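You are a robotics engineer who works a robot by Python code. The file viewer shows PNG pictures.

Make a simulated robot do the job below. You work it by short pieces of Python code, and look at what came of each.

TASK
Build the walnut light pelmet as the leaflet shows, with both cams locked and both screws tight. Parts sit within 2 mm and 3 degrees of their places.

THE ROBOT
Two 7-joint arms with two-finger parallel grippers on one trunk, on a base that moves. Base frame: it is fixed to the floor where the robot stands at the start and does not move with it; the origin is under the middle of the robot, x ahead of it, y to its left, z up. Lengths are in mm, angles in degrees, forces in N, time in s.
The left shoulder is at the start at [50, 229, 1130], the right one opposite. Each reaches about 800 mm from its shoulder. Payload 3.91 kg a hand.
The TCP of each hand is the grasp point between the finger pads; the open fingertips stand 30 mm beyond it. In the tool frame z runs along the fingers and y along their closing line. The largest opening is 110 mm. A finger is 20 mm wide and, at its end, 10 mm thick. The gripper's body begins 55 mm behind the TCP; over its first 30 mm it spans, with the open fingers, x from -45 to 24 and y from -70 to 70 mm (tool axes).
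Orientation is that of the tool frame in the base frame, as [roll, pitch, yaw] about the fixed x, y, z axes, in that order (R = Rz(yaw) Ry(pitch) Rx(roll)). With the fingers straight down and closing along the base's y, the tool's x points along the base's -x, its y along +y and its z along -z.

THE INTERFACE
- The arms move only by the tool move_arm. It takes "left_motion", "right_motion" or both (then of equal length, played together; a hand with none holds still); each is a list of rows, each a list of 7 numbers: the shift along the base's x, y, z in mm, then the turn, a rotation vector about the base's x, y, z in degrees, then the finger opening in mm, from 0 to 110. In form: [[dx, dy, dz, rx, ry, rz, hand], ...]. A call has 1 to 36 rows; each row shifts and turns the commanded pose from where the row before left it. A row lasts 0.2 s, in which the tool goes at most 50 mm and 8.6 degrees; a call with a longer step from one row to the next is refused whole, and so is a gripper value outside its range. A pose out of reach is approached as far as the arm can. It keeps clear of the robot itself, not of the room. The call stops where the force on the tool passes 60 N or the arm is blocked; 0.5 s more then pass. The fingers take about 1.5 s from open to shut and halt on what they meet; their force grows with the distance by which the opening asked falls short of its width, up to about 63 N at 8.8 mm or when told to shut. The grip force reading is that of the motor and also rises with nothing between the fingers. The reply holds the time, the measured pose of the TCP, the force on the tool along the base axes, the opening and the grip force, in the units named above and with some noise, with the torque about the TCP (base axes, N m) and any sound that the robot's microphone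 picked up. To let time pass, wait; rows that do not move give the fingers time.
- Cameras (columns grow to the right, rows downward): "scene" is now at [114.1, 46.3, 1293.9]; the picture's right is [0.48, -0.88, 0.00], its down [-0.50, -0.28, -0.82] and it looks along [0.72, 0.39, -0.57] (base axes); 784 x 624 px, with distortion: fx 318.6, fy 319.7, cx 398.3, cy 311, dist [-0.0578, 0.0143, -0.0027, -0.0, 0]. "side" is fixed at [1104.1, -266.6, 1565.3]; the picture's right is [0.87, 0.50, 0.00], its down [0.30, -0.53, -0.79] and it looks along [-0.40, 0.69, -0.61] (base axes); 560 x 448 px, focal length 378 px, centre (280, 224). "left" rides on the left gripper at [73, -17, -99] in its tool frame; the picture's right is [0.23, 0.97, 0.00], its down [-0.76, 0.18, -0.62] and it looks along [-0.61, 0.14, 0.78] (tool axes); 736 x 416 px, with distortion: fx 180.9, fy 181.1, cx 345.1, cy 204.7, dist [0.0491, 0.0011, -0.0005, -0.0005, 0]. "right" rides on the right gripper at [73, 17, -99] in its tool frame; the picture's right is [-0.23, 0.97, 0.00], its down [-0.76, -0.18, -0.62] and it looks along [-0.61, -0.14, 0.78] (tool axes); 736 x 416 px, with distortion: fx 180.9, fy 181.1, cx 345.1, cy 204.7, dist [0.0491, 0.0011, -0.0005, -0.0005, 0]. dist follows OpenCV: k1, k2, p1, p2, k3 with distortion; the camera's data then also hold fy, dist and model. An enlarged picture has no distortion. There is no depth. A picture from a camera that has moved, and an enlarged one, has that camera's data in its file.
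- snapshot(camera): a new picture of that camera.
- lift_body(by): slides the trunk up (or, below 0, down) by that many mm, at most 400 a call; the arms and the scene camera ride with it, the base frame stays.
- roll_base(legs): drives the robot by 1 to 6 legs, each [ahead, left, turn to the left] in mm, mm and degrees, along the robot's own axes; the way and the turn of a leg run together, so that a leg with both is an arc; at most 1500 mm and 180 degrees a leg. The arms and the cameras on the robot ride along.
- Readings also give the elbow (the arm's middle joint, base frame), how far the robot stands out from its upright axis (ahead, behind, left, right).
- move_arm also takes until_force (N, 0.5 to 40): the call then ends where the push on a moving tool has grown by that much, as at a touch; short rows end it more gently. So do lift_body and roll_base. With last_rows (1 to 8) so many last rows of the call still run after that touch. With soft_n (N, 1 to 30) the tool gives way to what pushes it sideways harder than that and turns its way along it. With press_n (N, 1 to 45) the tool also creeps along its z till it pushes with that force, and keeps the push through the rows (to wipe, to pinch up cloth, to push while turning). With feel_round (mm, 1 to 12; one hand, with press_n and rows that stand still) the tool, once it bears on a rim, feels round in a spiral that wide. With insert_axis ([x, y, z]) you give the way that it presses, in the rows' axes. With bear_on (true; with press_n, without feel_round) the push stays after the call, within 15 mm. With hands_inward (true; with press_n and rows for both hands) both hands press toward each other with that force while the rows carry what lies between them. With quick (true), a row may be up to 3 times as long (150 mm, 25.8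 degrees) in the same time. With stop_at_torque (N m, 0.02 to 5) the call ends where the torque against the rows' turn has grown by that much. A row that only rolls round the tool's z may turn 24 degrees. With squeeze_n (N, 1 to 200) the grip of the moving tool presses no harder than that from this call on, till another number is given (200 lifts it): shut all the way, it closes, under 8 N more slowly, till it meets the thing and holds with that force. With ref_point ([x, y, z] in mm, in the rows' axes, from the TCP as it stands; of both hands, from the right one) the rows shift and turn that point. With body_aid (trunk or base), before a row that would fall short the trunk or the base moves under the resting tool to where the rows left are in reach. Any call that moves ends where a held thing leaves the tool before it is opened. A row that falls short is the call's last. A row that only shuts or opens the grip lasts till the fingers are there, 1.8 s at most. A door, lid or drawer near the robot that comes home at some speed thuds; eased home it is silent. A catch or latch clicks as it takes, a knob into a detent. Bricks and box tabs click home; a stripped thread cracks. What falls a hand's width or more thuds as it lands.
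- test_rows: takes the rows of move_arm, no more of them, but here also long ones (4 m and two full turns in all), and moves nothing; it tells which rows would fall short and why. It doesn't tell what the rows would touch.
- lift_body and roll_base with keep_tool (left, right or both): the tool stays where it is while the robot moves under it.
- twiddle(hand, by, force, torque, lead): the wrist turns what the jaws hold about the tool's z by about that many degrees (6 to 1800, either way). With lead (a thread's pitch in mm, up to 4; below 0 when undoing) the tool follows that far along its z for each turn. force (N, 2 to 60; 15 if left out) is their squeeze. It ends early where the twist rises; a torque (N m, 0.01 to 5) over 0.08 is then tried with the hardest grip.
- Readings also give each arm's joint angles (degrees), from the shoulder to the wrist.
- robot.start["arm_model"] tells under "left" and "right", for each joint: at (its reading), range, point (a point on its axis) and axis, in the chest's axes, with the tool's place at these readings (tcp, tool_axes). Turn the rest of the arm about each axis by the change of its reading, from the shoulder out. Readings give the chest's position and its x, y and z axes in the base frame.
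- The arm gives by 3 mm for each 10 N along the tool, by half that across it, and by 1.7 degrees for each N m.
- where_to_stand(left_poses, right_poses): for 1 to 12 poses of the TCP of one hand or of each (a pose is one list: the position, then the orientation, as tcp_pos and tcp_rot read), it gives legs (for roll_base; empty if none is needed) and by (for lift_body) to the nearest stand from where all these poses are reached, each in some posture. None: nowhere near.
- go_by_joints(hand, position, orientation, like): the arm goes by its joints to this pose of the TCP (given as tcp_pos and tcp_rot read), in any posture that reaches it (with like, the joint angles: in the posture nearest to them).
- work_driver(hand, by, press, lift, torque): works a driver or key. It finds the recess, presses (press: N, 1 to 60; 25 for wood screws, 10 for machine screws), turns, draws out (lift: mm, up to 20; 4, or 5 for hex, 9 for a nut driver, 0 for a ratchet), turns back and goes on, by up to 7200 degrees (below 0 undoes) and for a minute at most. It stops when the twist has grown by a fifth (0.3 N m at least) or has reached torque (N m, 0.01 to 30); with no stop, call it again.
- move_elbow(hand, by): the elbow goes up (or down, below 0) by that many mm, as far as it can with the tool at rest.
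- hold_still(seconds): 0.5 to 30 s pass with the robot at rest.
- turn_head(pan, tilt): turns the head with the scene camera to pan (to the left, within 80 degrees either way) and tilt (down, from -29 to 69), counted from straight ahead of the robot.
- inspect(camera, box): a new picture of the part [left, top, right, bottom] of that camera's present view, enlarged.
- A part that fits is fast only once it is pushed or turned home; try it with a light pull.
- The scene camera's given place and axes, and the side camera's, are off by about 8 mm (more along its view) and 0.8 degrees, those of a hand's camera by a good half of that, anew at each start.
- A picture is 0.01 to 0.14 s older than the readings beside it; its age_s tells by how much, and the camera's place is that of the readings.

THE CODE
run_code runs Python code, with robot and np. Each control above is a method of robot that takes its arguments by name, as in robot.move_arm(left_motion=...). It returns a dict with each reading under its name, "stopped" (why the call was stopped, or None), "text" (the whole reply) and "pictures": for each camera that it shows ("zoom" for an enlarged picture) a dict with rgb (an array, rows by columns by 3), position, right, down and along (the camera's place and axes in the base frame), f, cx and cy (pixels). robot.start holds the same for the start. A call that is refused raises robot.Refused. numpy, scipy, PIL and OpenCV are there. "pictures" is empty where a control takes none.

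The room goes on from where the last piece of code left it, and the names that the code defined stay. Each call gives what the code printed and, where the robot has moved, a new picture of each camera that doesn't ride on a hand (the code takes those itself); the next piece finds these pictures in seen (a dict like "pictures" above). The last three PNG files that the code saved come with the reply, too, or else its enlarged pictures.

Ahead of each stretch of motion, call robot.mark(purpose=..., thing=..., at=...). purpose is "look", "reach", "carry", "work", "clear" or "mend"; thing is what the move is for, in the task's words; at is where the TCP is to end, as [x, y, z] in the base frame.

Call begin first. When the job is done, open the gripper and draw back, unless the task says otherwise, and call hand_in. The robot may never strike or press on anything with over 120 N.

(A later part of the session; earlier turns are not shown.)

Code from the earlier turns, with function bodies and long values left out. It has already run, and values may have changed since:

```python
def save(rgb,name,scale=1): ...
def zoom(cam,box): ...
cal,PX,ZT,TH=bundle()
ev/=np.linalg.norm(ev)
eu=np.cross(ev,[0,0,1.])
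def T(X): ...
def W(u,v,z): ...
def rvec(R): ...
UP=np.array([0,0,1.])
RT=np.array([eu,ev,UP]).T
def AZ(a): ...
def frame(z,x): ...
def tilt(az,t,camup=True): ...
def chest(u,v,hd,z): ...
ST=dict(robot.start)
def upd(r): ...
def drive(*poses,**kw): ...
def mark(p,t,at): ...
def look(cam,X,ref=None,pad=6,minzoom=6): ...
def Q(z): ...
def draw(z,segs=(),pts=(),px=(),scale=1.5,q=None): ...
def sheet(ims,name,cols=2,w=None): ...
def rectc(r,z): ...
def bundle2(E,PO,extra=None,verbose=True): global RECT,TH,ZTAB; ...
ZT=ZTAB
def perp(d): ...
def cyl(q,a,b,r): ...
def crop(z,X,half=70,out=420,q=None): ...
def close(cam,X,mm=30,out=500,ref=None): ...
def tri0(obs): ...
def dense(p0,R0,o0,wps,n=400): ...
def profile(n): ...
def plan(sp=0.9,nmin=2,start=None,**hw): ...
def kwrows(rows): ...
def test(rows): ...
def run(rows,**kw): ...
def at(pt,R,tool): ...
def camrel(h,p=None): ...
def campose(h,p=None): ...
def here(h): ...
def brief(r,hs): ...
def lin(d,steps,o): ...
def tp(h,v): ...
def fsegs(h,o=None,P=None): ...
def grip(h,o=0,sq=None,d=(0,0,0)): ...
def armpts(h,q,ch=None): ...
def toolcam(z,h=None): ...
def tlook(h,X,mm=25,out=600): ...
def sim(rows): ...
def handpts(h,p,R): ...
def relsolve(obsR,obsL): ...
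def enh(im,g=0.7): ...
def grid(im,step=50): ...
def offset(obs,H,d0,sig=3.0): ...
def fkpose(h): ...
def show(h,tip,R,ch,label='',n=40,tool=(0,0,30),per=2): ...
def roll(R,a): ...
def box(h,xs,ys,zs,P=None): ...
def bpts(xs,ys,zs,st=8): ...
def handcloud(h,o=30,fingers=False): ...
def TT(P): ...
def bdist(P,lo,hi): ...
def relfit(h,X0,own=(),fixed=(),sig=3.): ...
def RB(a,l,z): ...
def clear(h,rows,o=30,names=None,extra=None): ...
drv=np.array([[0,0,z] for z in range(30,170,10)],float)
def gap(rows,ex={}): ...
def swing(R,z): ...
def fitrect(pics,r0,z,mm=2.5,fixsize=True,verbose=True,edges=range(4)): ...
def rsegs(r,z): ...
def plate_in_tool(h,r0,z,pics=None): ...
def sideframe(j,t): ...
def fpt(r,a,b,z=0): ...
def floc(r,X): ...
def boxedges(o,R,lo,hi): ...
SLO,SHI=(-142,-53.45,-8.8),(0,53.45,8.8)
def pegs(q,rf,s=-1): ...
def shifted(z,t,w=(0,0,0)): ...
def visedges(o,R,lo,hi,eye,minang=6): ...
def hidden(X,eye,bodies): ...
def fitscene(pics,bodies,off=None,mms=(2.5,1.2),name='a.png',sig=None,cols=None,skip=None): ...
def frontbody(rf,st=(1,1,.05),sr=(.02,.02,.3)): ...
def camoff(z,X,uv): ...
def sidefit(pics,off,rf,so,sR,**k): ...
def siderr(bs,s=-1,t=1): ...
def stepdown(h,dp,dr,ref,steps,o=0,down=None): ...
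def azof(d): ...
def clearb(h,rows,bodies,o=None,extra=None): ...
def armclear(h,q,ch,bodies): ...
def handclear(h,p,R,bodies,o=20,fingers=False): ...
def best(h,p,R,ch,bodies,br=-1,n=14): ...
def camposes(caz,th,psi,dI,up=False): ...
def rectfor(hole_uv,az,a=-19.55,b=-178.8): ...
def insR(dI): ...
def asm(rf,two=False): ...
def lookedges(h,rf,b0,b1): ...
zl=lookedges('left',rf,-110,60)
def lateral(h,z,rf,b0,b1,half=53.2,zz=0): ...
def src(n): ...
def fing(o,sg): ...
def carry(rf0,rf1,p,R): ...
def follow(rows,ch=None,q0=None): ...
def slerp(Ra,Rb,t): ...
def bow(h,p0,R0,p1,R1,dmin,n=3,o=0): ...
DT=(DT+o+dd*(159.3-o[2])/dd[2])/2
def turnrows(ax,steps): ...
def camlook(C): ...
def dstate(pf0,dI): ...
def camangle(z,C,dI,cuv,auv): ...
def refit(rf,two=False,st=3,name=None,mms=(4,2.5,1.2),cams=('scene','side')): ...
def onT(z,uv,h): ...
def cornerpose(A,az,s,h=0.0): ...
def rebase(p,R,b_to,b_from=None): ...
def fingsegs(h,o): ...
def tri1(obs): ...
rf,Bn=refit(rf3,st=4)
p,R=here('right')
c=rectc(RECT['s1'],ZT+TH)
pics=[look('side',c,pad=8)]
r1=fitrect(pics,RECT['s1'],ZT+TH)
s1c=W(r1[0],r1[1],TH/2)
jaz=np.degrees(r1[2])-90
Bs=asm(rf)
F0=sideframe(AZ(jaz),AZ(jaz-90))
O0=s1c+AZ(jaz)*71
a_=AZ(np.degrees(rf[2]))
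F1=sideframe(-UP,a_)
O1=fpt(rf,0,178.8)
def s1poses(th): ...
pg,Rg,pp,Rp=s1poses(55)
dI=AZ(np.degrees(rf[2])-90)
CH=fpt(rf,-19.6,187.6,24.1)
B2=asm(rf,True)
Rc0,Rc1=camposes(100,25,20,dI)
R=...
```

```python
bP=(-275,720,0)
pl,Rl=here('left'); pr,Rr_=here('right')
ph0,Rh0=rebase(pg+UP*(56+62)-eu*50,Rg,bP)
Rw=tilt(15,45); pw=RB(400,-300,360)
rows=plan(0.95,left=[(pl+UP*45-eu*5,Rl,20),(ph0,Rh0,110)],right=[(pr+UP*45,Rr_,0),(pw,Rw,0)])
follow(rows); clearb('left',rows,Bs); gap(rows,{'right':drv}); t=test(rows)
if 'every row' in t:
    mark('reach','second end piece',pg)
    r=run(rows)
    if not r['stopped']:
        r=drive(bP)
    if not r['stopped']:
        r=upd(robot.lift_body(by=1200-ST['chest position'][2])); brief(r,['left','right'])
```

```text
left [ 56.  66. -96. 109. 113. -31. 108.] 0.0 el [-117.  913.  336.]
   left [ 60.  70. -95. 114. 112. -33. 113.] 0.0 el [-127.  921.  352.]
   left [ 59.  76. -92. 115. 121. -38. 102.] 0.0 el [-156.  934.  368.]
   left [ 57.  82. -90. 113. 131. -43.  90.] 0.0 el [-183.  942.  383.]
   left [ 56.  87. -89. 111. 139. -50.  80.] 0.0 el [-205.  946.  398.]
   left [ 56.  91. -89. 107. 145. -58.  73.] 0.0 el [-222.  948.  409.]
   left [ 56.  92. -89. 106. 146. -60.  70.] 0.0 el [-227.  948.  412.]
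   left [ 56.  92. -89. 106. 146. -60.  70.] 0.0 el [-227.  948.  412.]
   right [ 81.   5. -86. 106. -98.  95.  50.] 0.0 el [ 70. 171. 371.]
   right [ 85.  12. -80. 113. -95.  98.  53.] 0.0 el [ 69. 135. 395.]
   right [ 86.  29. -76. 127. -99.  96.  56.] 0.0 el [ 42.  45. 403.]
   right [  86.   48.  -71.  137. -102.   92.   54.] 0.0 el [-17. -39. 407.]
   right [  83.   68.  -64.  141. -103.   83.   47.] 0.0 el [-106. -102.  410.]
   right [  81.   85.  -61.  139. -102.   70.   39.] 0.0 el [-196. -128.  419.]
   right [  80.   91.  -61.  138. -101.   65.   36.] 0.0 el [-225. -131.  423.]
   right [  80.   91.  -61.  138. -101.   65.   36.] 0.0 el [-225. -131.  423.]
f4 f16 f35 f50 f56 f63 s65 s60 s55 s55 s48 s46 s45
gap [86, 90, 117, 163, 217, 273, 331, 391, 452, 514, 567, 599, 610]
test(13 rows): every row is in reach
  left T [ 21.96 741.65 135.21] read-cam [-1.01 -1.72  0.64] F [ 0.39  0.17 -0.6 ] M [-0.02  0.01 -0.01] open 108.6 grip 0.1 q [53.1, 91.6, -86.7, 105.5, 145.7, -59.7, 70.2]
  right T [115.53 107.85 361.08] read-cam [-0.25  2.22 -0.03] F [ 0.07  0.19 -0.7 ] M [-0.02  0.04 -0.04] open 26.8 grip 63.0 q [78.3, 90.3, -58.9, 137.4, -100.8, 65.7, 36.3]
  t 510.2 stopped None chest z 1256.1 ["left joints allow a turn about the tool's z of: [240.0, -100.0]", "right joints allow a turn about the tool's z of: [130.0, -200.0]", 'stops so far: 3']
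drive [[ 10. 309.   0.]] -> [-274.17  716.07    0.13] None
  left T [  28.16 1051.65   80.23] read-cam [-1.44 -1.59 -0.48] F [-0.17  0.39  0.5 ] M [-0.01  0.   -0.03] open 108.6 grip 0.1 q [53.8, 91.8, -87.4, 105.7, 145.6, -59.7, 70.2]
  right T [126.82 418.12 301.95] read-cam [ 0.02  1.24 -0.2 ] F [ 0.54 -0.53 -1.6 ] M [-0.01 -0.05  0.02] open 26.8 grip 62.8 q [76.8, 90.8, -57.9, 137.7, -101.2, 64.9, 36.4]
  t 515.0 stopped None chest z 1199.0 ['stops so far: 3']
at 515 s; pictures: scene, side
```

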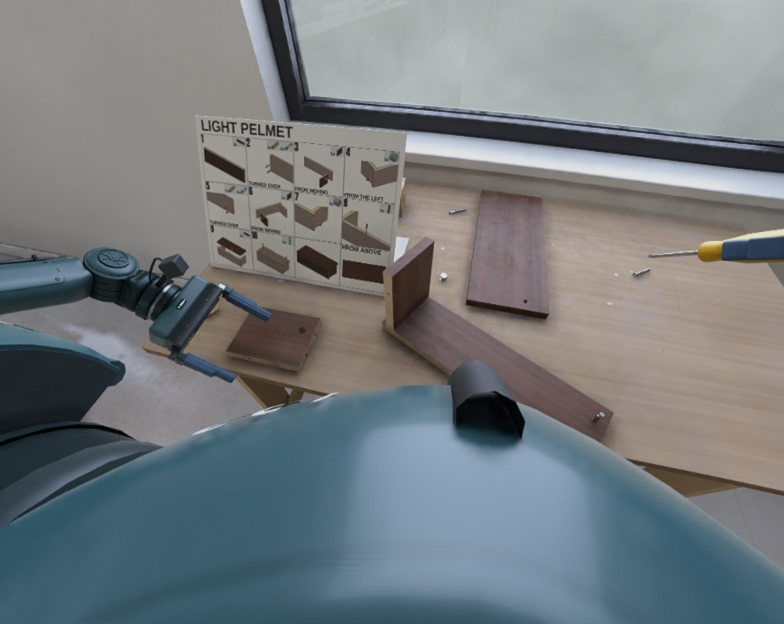

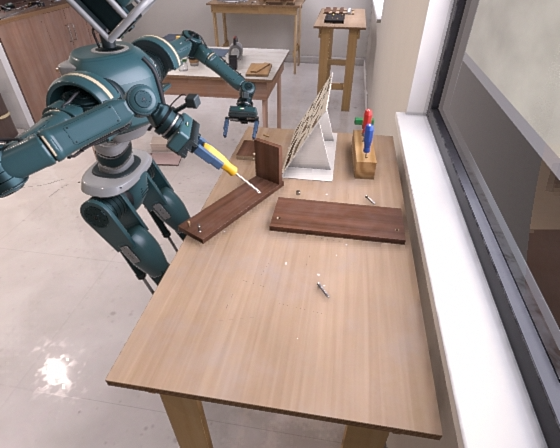

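```python
c=rectc(r1,ZT+TH); r1=fitrect([look('scene',c,pad=8),look('side',c,pad=8)],r1,ZT+TH)
s1c=W(r1[0],r1[1],TH/2); jaz=np.degrees(r1[2])-90; F0=sideframe(AZ(jaz),AZ(jaz-90)); O0=s1c+AZ(jaz)*71
pg,Rg,pp,Rp=s1poses(55)
rows=plan(0.6,nmin=5,left=[(pg+UP*25,Rg,110)]); rows['left'][:,6]=110; rows['left'][0,6]=102
r=run(rows)
z=zoom('scene',[195,170,400,300]); save(z['rgb'],'a.png',2)
zl=look('left',rectc(r1,ZT+TH),pad=8); r1h=fitrect([zl],r1,ZT+TH,fixsize=False,edges=(0,1,3)); c=rectc(r1h,ZT+TH)
save(draw(zl,[(c[i],c[(i+1)%4]) for i in range(4)],scale=1.3),'b.png')
p,R=here('left'); print([np.round(R.T@(x-p),1) for x in c])
```

```text
rect [  82.58 1028.09    0.    106.97 -141.91] 0.2360378815335149 rms 0.30768067004665156 [(0, 22), (1, 24), (2, 25), (3, 25), (0, 13), (2, 19), (3, 25)]
  left T [  81.13 1048.58   49.15] read-cam [ 1.64 -0.82  0.41] F [-0.17 -0.15 -0.5 ] M [-0.01  0.    0.01] open 109.9 grip 0.1 q [53.4, 80.3, -86.0, 92.8, 145.7, -61.6, 69.5]
  t 516.4 stopped None chest z 1199.0 ["left joints allow a turn about the tool's z of: [240.0, -100.0]", 'stops so far: 3']
Traceback (most recent call last):
  File "code150", line 7, in <module>
    zl=look('left',rectc(r1,ZT+TH),pad=8); r1h=fitrect([zl],r1,ZT+TH,fixsize=False,edges=(0,1,3)); c=rectc(r1h,ZT+TH)
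                                               ~~~~~~~^^^^^^^^^^^^^^^^^^^^^^^^^^^^^^^^^^^^^^^^^^^
  File "code68", line 11, in fitrect
    s=least_squares(f,r[:3] if fixsize else r,loss='soft_l1',f_scale=0.3); r[:len(s.x)]=s.x
  File "code68", line 10, in f
    return np.concatenate([lineres(q,c[i],c[(i+1)%4],p)*np.linalg.norm(c[i]-q['position'])/q['f'] for q,i,p in Ed])
           ~~~~~~~~~~~~~~^^^^^^^^^^^^^^^^^^^^^^^^^^^^^^^^^^^^^^^^^^^^^^^^^^^^^^^^^^^^^^^^^^^^^^^^^^^^^^^^^^^^^^^^^^
ValueError: need at least one array to concatenate
at 516 s; pictures: scene, side, a.png
```

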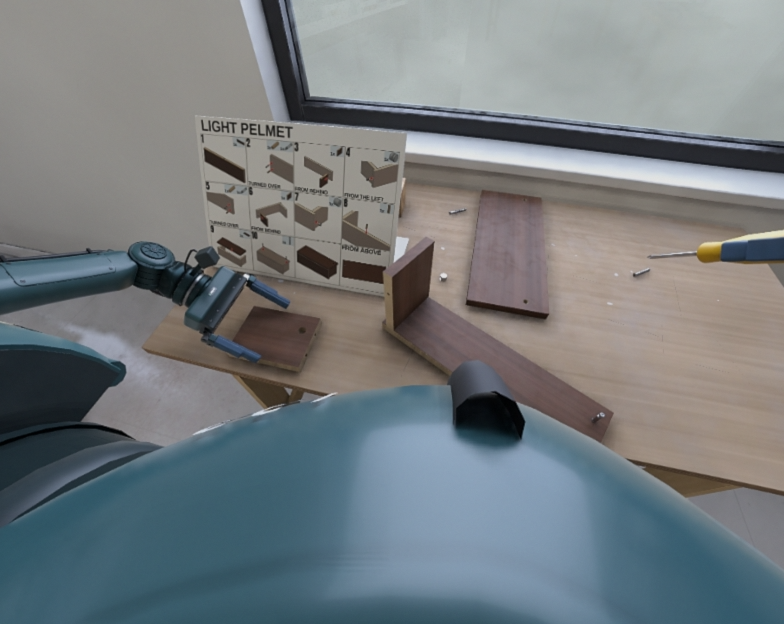

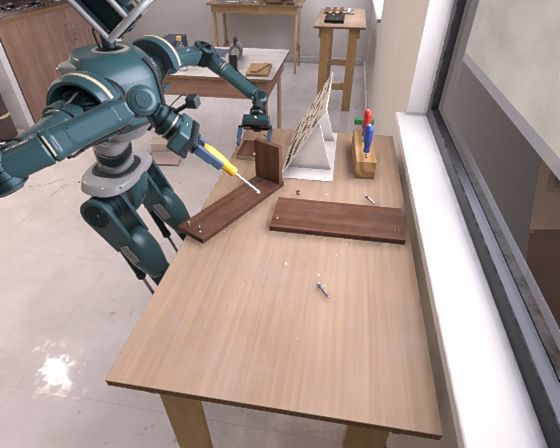

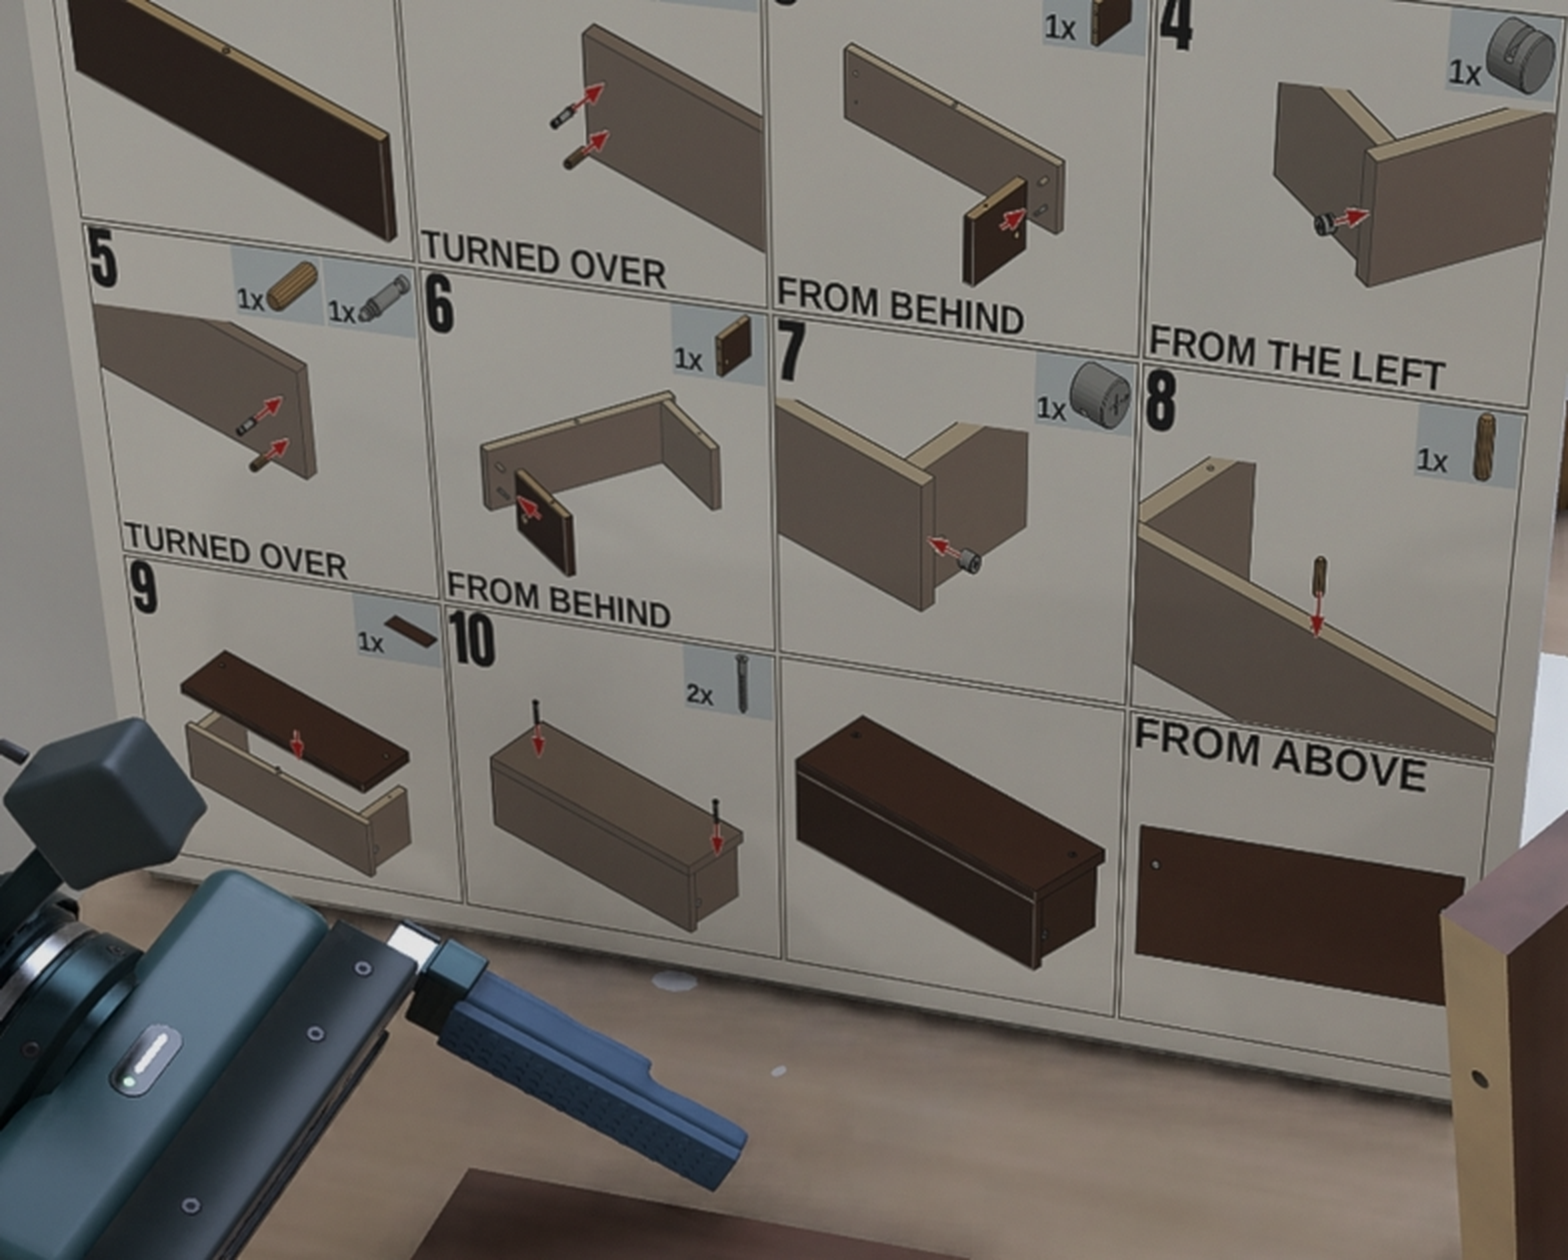

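```python
c=rectc(r1,ZT+TH); zl=look('left',np.array([x+(AZ(jaz)*45 if (x-s1c)@AZ(jaz)<0 else 0) for x in c]),pad=25)
try:
    r1h=fitrect([zl],r1,ZT+TH,mm=4,fixsize=False,edges=(0,1,2,3)); c=rectc(r1h,ZT+TH)
except Exception as e: print(e)
save(draw(zl,[(c[i],c[(i+1)%4]) for i in range(4)],scale=1.5),'b.png')
p,R=here('left'); print([np.round(R.T@(x-p),1) for x in c])
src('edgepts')
```

```text
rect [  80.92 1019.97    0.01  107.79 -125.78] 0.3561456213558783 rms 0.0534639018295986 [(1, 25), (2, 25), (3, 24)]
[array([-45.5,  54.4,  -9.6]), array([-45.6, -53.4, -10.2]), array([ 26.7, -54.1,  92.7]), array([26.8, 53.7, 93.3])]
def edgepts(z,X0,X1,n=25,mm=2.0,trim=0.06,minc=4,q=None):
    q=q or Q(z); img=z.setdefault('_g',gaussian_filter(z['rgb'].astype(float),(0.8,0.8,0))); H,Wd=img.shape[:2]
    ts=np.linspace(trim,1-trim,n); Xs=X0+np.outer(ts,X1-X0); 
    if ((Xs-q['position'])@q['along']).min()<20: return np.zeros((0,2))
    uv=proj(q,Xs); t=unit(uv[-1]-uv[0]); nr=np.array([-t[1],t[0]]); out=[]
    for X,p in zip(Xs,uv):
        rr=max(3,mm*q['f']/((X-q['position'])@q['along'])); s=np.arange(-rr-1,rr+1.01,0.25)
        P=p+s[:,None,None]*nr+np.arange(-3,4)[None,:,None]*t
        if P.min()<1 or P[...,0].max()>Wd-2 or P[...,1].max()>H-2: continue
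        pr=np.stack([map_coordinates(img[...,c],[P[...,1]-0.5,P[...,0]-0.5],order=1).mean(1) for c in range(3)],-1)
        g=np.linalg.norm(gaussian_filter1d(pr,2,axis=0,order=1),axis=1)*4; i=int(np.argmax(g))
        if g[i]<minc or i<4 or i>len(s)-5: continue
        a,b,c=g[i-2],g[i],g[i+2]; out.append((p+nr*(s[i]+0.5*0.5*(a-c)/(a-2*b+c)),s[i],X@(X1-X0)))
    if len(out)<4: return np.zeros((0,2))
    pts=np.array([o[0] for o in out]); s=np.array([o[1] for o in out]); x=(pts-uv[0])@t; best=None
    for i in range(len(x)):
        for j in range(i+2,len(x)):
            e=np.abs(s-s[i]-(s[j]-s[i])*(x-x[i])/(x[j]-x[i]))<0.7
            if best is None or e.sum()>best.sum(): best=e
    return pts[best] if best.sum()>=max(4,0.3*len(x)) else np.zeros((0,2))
at 516 s; pictures: b.png
```

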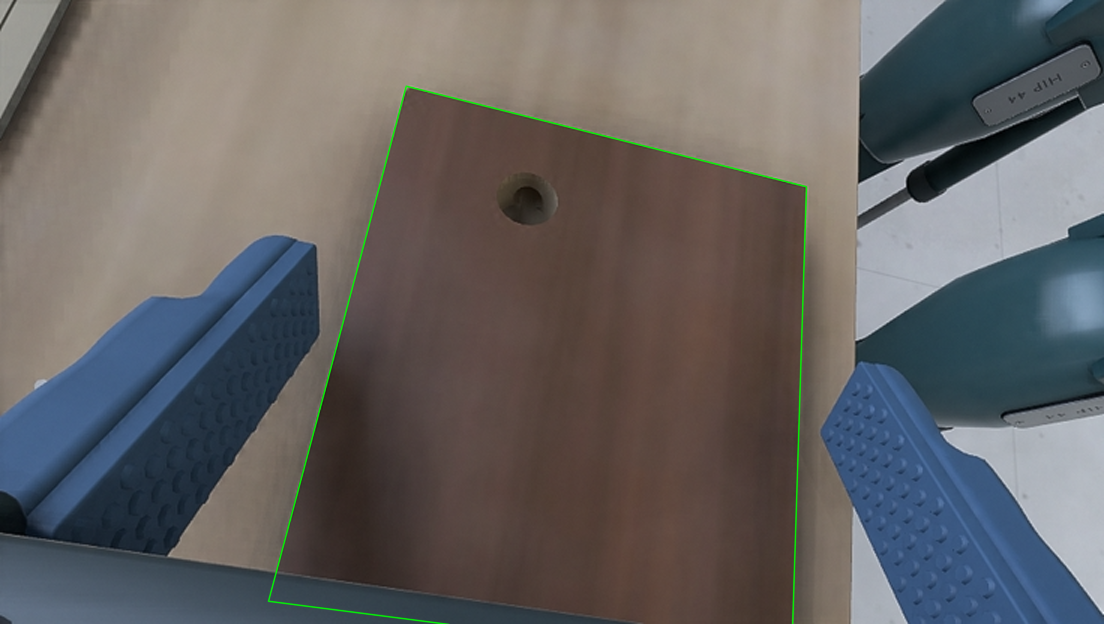

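```python
rows=lin(-UP,[2,3,3,3,4,4,3,1.5,1,1,1,1],110); rows[0,:3]+=R[:,1]*0.2
r=run({'left':rows},until_force=3)
r=grip('left',0,200,d=(0,0,0.3))
p,R=here('left')
zl=look('left',np.array([x+(AZ(jaz)*45 if (x-s1c)@AZ(jaz)<0 else 0) for x in c]),pad=25)
r1h=fitrect([zl],r1,ZT+TH,mm=4,fixsize=True,edges=(1,2,3)); c=rectc(r1h,ZT+TH)
O0=W(r1h[0],r1h[1],TH/2)+AZ(np.degrees(r1h[2])-90)*71; F0=sideframe(AZ(np.degrees(r1h[2])-90),AZ(np.degrees(r1h[2])-180))
SO=R.T@(O0-p); SR=R.T@F0; print(SO,SR)
```

```text
left T [  82.81 1049.55   24.37] read-cam [ 0.48 -1.02  0.99] F [0.09 0.5  1.  ] M [-0.01  0.05 -0.02] open 109.9 grip 0.1 q [51.1, 77.9, -86.5, 89.6, 146.5, -60.7, 66.5]
  t 519.1 stopped stopped in row 11 (left hand): the force on the tool changed by as much as was asked; the commanded pose now lies on the row's line, as far along as the tool got chest z 1198.9 ["left joints allow a turn about the tool's z of: [240.0, -110.0]", 'stops so far: 3', "stopped in row 11 (left hand): the force on the tool changed by as much as was asked; the commanded pose now lies on the row's line, as far along as the tool got"]
  left T [  82.73 1049.56   24.37] read-cam [ 0.46 -0.99  0.98] F [ 0.07  0.72 -0.3 ] M [-0.14 -0.09 -0.01] open 106.7 grip 62.5 q [50.9, 78.0, -86.4, 89.8, 146.7, -60.2, 66.7]
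  t 520.0 stopped None chest z 1199.0 ["left joints allow a turn about the tool's z of: [240.0, -110.0]", 'stops so far: 3']
rect [  82.91 1030.33    0.01  106.97 -141.91] 0.5537451637525533 rms 0.3126930927739645 [(1, 16), (2, 25), (3, 16)]
[39.24 -0.31 82.73] [[ 0.58  0.   -0.82]
 [-0.    1.   -0.  ]
 [ 0.82  0.    0.58]]
at 520 s; pictures: scene, side, 1486_zoom.png
```

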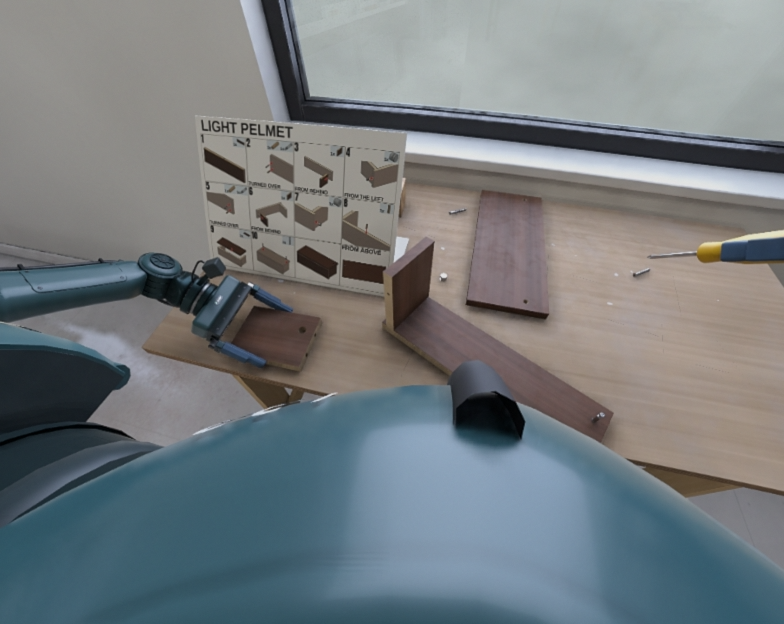

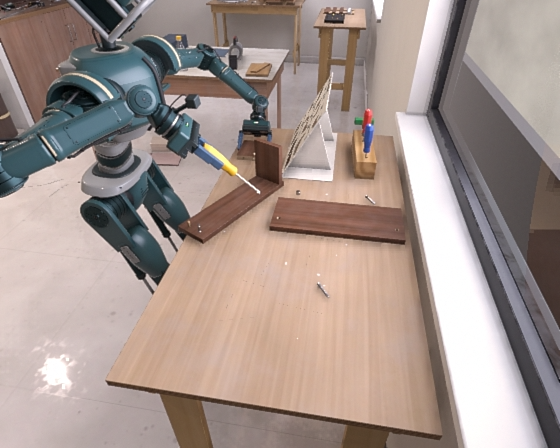

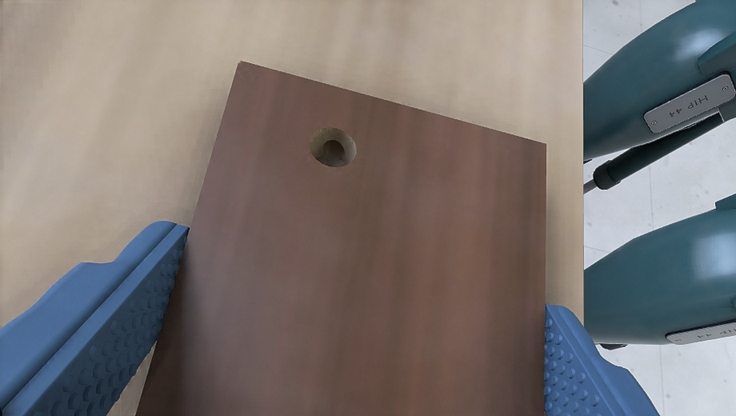

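```python
pl,Rl=here('left'); bT=(-450,120,18)
F1=sideframe(-UP,AZ(np.degrees(rf[2]))); O1=fpt(rf,0,178.8); Rp=F1@SR.T; pp=O1-Rp@SO
pcs=np.array([SO+SR@np.array([x,y,z]) for x in(-142,-71,0) for y in(-53.5,0,53.5) for z in(-8.8,8.8)])
p1=pl+UP*110-eu*25-ev*30; R1=slerp(Rl,rebase(pp,Rp,bT)[1],0.3)
rows=plan(0.9,left=[(pl+UP*40,Rl,0),(p1,R1,0)]); follow(rows); clearb('left',rows,Bs,107,pcs); t=test(rows)
if 'every row' in t:
    mark('carry','second end piece',pp)
    r=run(rows)
    if not r['stopped']: r=drive(bT); brief(r,['left','right'])
```

```text
left [ 52.  79. -86.  90. 146. -61.  68.] 0.0 el [-164. 1245.  310.]
   left [ 54.  81. -85.  93. 145. -62.  71.] 0.0 el [-172. 1248.  320.]
   left [ 57.  85. -84. 101. 138. -61.  77.] 0.0 el [-185. 1251.  334.]
   left [ 60.  87. -83. 107. 129. -60.  84.] 0.0 el [-194. 1253.  342.]
   left [ 63.  88. -81. 113. 121. -61.  91.] 0.0 el [-200. 1254.  348.]
   left [ 65.  89. -79. 118. 115. -63.  96.] 0.0 el [-204. 1254.  351.]
   left [ 66.  89. -78. 121. 111. -65.  99.] 0.0 el [-205. 1254.  353.]
   left [ 66.  89. -78. 121. 110. -65. 100.] 0.0 el [-205. 1254.  353.]
   left [ 66.  89. -78. 121. 110. -65. 100.] 0.0 el [-205. 1254.  353.]
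t6 t29 t44 t49 t55 t60 t64 t65
test(8 rows): every row is in reach
  left T [  58.24 1019.77  134.76] read-cam [-2.29 -0.01  0.4 ] F [ 0.1   0.82 -2.6 ] M [0.04 0.   0.01] open 106.7 grip 62.6 q [64.2, 89.4, -75.9, 121.8, 110.1, -65.1, 100.0]
  t 521.9 stopped None chest z 1199.0 ["left joints allow a turn about the tool's z of: [270.0, -70.0]", 'stops so far: 3']
drive [[-269. -563.   18.]] -> [-451.27  123.01   18.13] None
  left T [-226.66  514.09  135.92] read-cam [ 0.57 -2.58  0.63] F [-0.34  0.78 -1.5 ] M [ 0.01 -0.01  0.  ] open 106.7 grip 62.7 q [64.2, 89.3, -75.9, 121.7, 110.2, -65.1, 100.0]
  right T [ 25.65 -36.28 301.56] read-cam [ 0.12  0.21 -0.2 ] F [-0.74 -0.25 -0.9 ] M [-0.02  0.02  0.01] open 26.8 grip 63.1 q [76.7, 90.9, -58.0, 137.8, -101.2, 64.7, 36.4]
  t 527.1 stopped None chest z 1199.3 ['stops so far: 3']
at 527 s; pictures: scene, side
```

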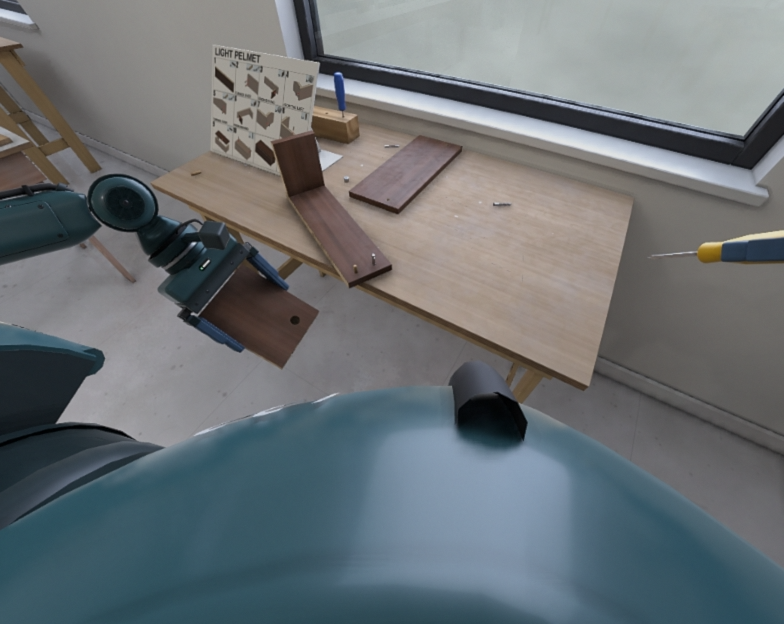

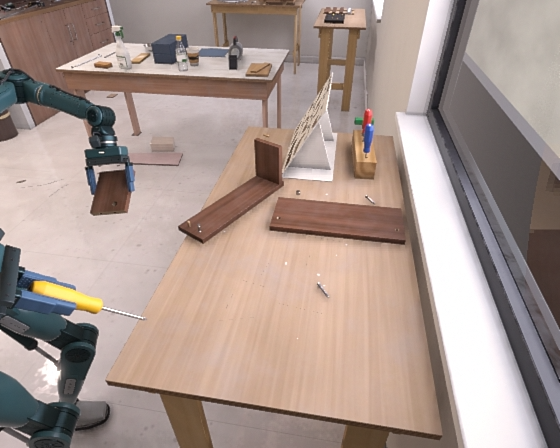

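```python
rf,Bn=refit(rf,st=1)
zp=[close(c,fpt(rf,2,178.8,14),36,700) for c in('scene','side')]
sheet([grid(draw(dict(z,rgb=enh(z['rgb'])),cyl(Q(z),fpt(rf,24.4,178.8),fpt(rf,24.4,178.8,18),4)+cyl(Q(z),fpt(rf,-19.55,178.8),fpt(rf,-19.55,178.8,27),3.3),scale=1)) for z in zp],'b.png',2)
pl,Rl=here('left')
F1=sideframe(-UP,AZ(np.degrees(rf[2]))); O1=fpt(rf,0,178.8); Rp=F1@SR.T; pp=O1-Rp@SO
rows=plan(0.9,left=[(pp+UP*55-eu*20,Rp,0),(pp+UP*35,Rp,0)]); follow(rows); Bs.update(asm(rf)); clearb('left',rows,Bs,107,pcs); t=test(rows)
if 'every row' in t:
    r=run(rows)
    def piece(): 
        p,R=here('left'); return dict(o=p+R@SO,R=R@SR,lo=SLO,hi=SHI,st=2.5,sr=0.6)
    def fitjoint(name='a.png'):
        pc=piece(); X=[fpt(rf,a,b,z) for a in(-58,58) for b in(130,203) for z in(-18,100)]
        pics=[look('scene',X),look('side',X),look('left',[fpt(rf,a,b,z) for a in(-58,58) for b in(160,203) for z in(-18,70)])]
        B={'front':frontbody(rf,st=(.3,.3,.05),sr=(.02,.02,.05)),'piece':pc}
        Bn=fitscene(pics,B,name=name,mms=(3,1.2),cols=2); f,pc=Bn['front'],Bn['piece']
        loc=f['R'].T@(pc['o']-f['o']); Rrel=rvec(f['R'].T@pc['R']@sideframe(-np.array([0,0,1.]),np.array([1.,0,0])).T)
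        print('piece origin in board (a,b-178.8,z)',loc-[0,178.8,0],'turn',Rrel); return Bn,loc-[0,178.8,0],Rrel
    Bn,loc,Rrel=fitjoint()
```

```text
edges 33 rms mm 0.490134675422526
  front moved [-0.17  0.05 -0.08  0.05  0.12 -0.03] +- [0.29 0.36 0.11 0.06 0.1  0.03]
  side moved [ 0.82 -1.06  0.42 -0.09 -0.33 -0.59] +- [0.33 0.44 0.19 0.1  0.09 0.17]
  cams [[0.6, 0.9, 0.1], [-0.1, -0.0, 0.1]]
rf [106.75 639.88] 152.38677058830575
   left [ 65.  88. -75. 122. 109. -66. 101.] 0.0 el [-544.  657.  352.]
   left [ 68.  79. -74. 121.  96. -73. 110.] 0.0 el [-496.  663.  335.]
   left [ 72.  66. -75. 119.  82. -83. 115.] 0.0 el [-429.  660.  321.]
   left [ 77.  54. -78. 115.  71. -92. 116.] 0.0 el [-364.  643.  318.]
   left [ 81.  43. -83. 108.  60. -98. 113.] 0.0 el [-309.  616.  322.]
   left [  83.   33.  -89.  100.   51. -100.  109.] 0.0 el [-266.  584.  328.]
   left [ 82.  30. -90.  94.  50. -98. 107.] 0.0 el [-255.  572.  321.]
   left [ 82.  30. -90.  94.  50. -98. 107.] 0.0 el [-255.  572.  321.]
f142 f131 f112 f95 f79 f67 f59 f53 f48 f50 f52 f39 f35
test(13 rows): every row is in reach
  left T [ 18.67 466.73 142.42] read-cam [-0.49  0.17 -1.07] F [ 0.49 -0.4  -1.7 ] M [0.01 0.01 0.01] open 106.7 grip 62.8 q [82.5, 29.9, -90.6, 94.2, 49.9, -97.5, 107.5]
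  t 530.4 stopped None chest z 1197.8 ["left joints allow a turn about the tool's z of: [290.0, -130.0]", 'stops so far: 3']
edges 38 rms mm 0.21207198253541681
  front moved [ 0.13 -0.09 -0.    0.    0.01 -0.02] +- [0.22 0.24 0.05 0.02 0.02 0.03]
  piece moved [-0.34 -0.63 -0.53 -0.    0.13 -0.06] +- [0.23 0.26 0.15 0.08 0.07 0.11]
  cams [[0.0, 0.2, -0.0], [-0.1, 0.0, 0.1], [-0.4, -1.4, 0.5]]
piece origin in board (a,b-178.8,z) [-2.14  0.49 34.11] turn [ 0.02 -0.1  -0.12]
at 530 s; pictures: scene, side, b.png, a.png
```

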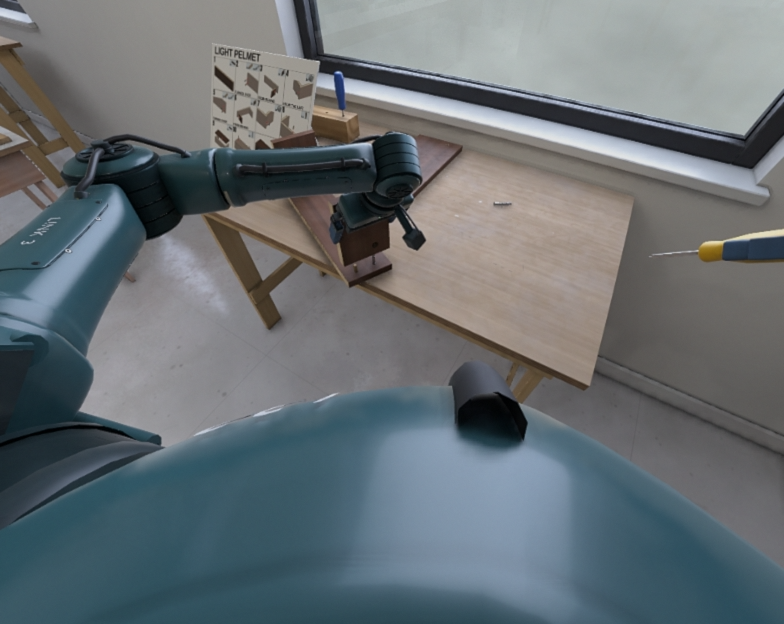

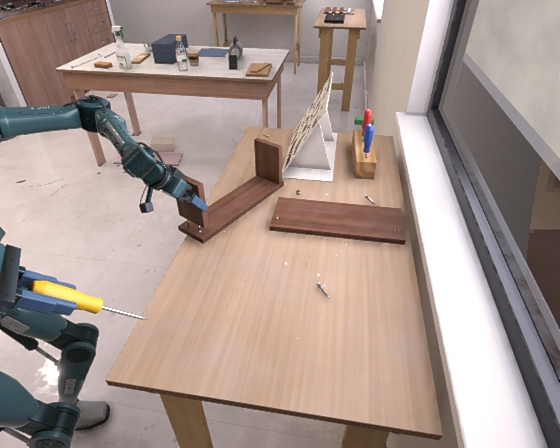

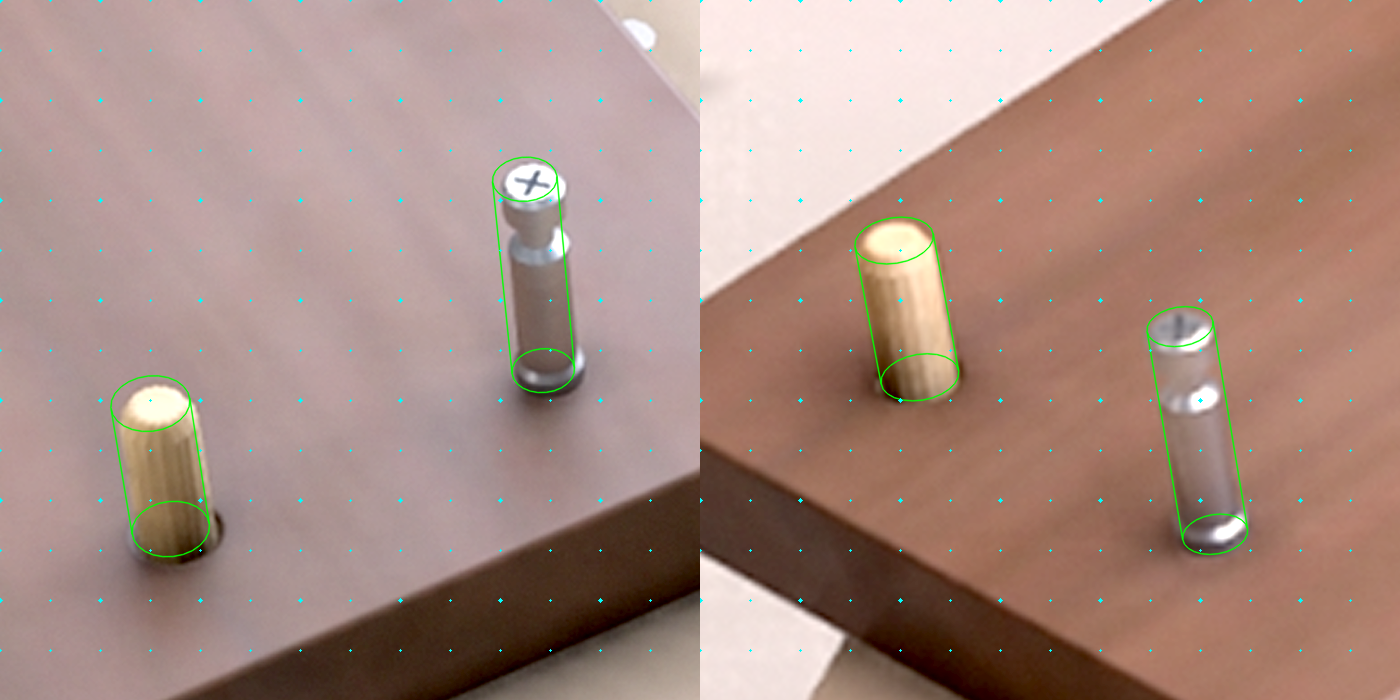

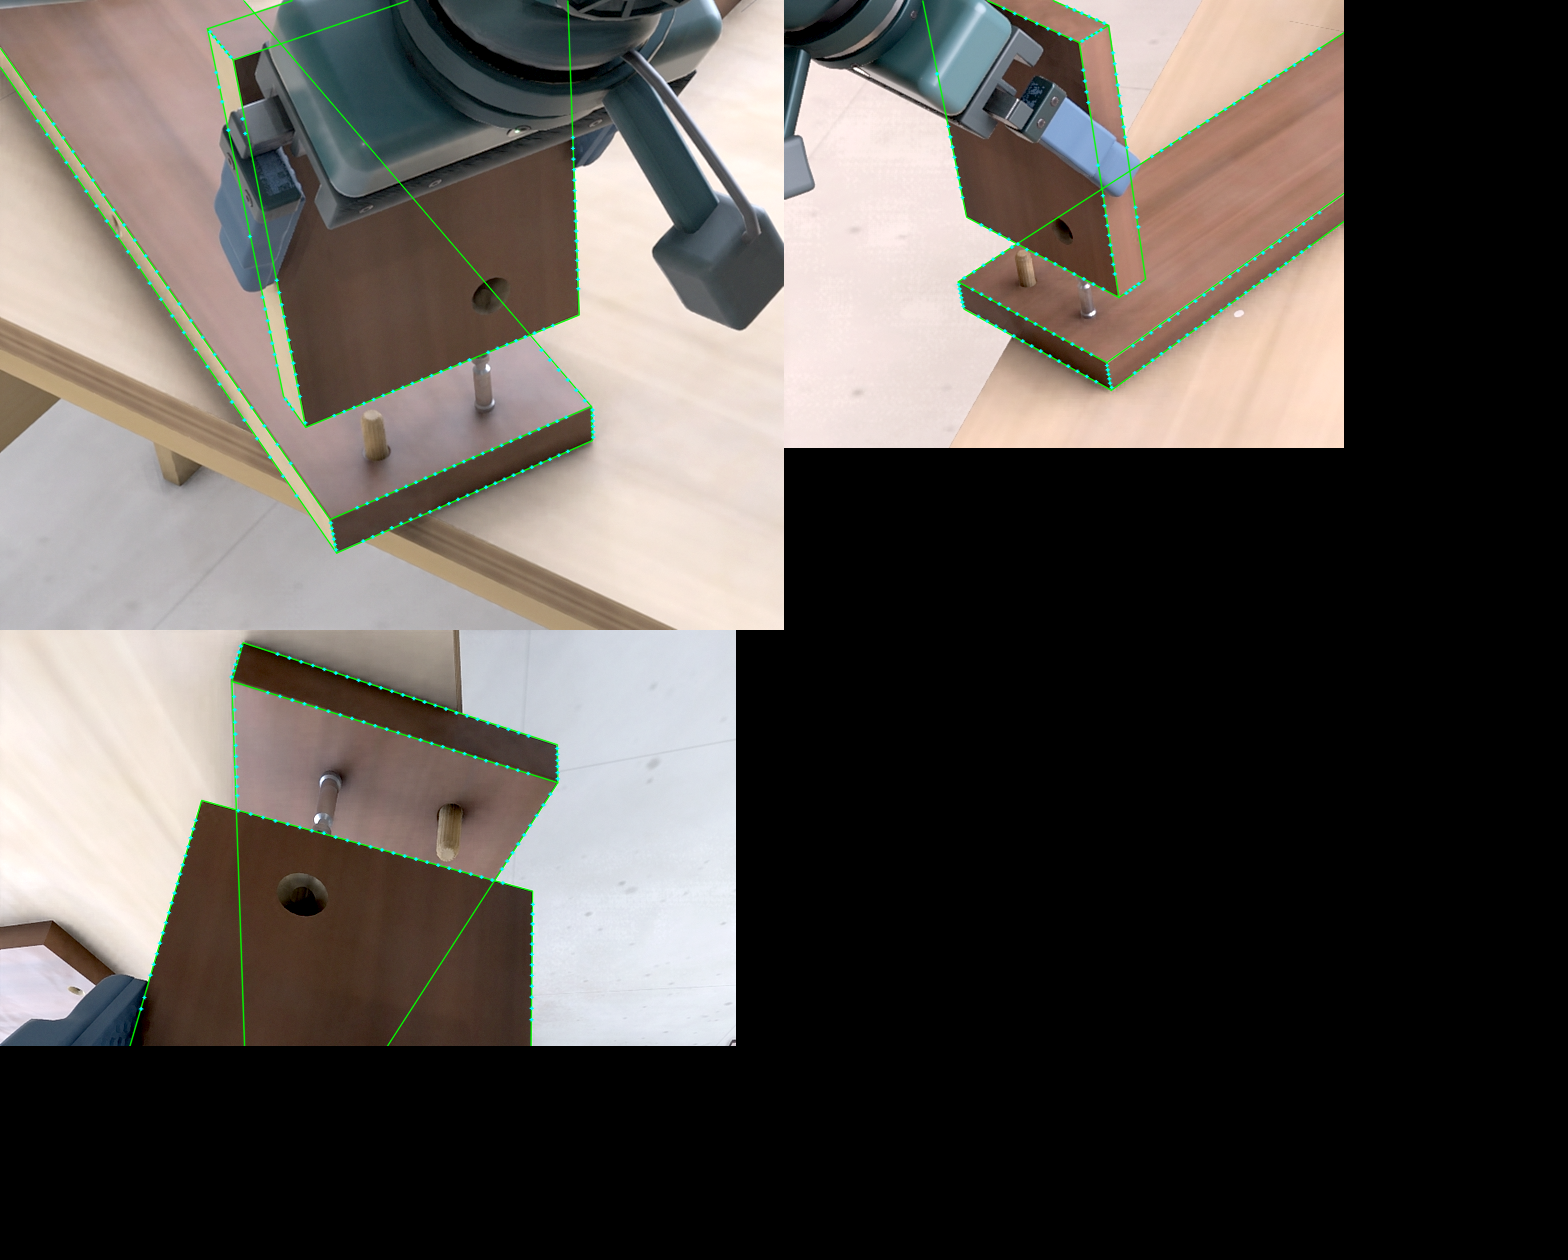

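```python
fR=Bn['front']['R']; dp=-fR@np.array([loc[0],loc[1],0]); p,R=here('left')
mark('carry','second end piece',p+dp-UP*34)
rows=stepdown('left',dp,-fR@Rrel*0.5,Bn['piece']['o'],[1,1,1.5,1.5,1.5,1.5,2,2,2,2,2,2,2,2,2,2,2,2,2,2])
r=run(rows,until_force=7)
Bn,loc,Rrel=fitjoint()
```

```text
left T [ 15.99 468.26 121.29] read-cam [-0.04 -1.03 -0.24] F [ 0.11  0.28 -1.1 ] M [-0.05  0.01 -0.01] open 106.7 grip 62.5 q [80.2, 29.9, -91.4, 93.9, 47.7, -96.0, 108.4]
  t 533.9 stopped stopped in row 15 (left hand): the force on the tool changed by as much as was asked; the commanded pose now lies on the row's line, as far along as the tool got chest z 1197.6 ["left joints allow a turn about the tool's z of: [290.0, -130.0]", 'stops so far: 3', "stopped in row 15 (left hand): the force on the tool changed by as much as was asked; the commanded pose now lies on the row's line, as far along as the tool got"]
edges 39 rms mm 0.2173293876821636
  front moved [ 0.06  0.01 -0.01  0.    0.01 -0.07] +- [0.22 0.23 0.05 0.02 0.02 0.04]
  piece moved [ 0.26 -1.06 -0.51  0.13  0.18 -0.07] +- [0.23 0.26 0.15 0.08 0.06 0.12]
  cams [[-0.0, 0.1, 0.3], [-0.0, 0.0, 0.1], [0.3, -1.9, 0.5]]
piece origin in board (a,b-178.8,z) [-0.07  0.4  13.03] turn [-0.15 -0.21 -0.2 ]
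at 534 s; pictures: scene, side, a.png
```

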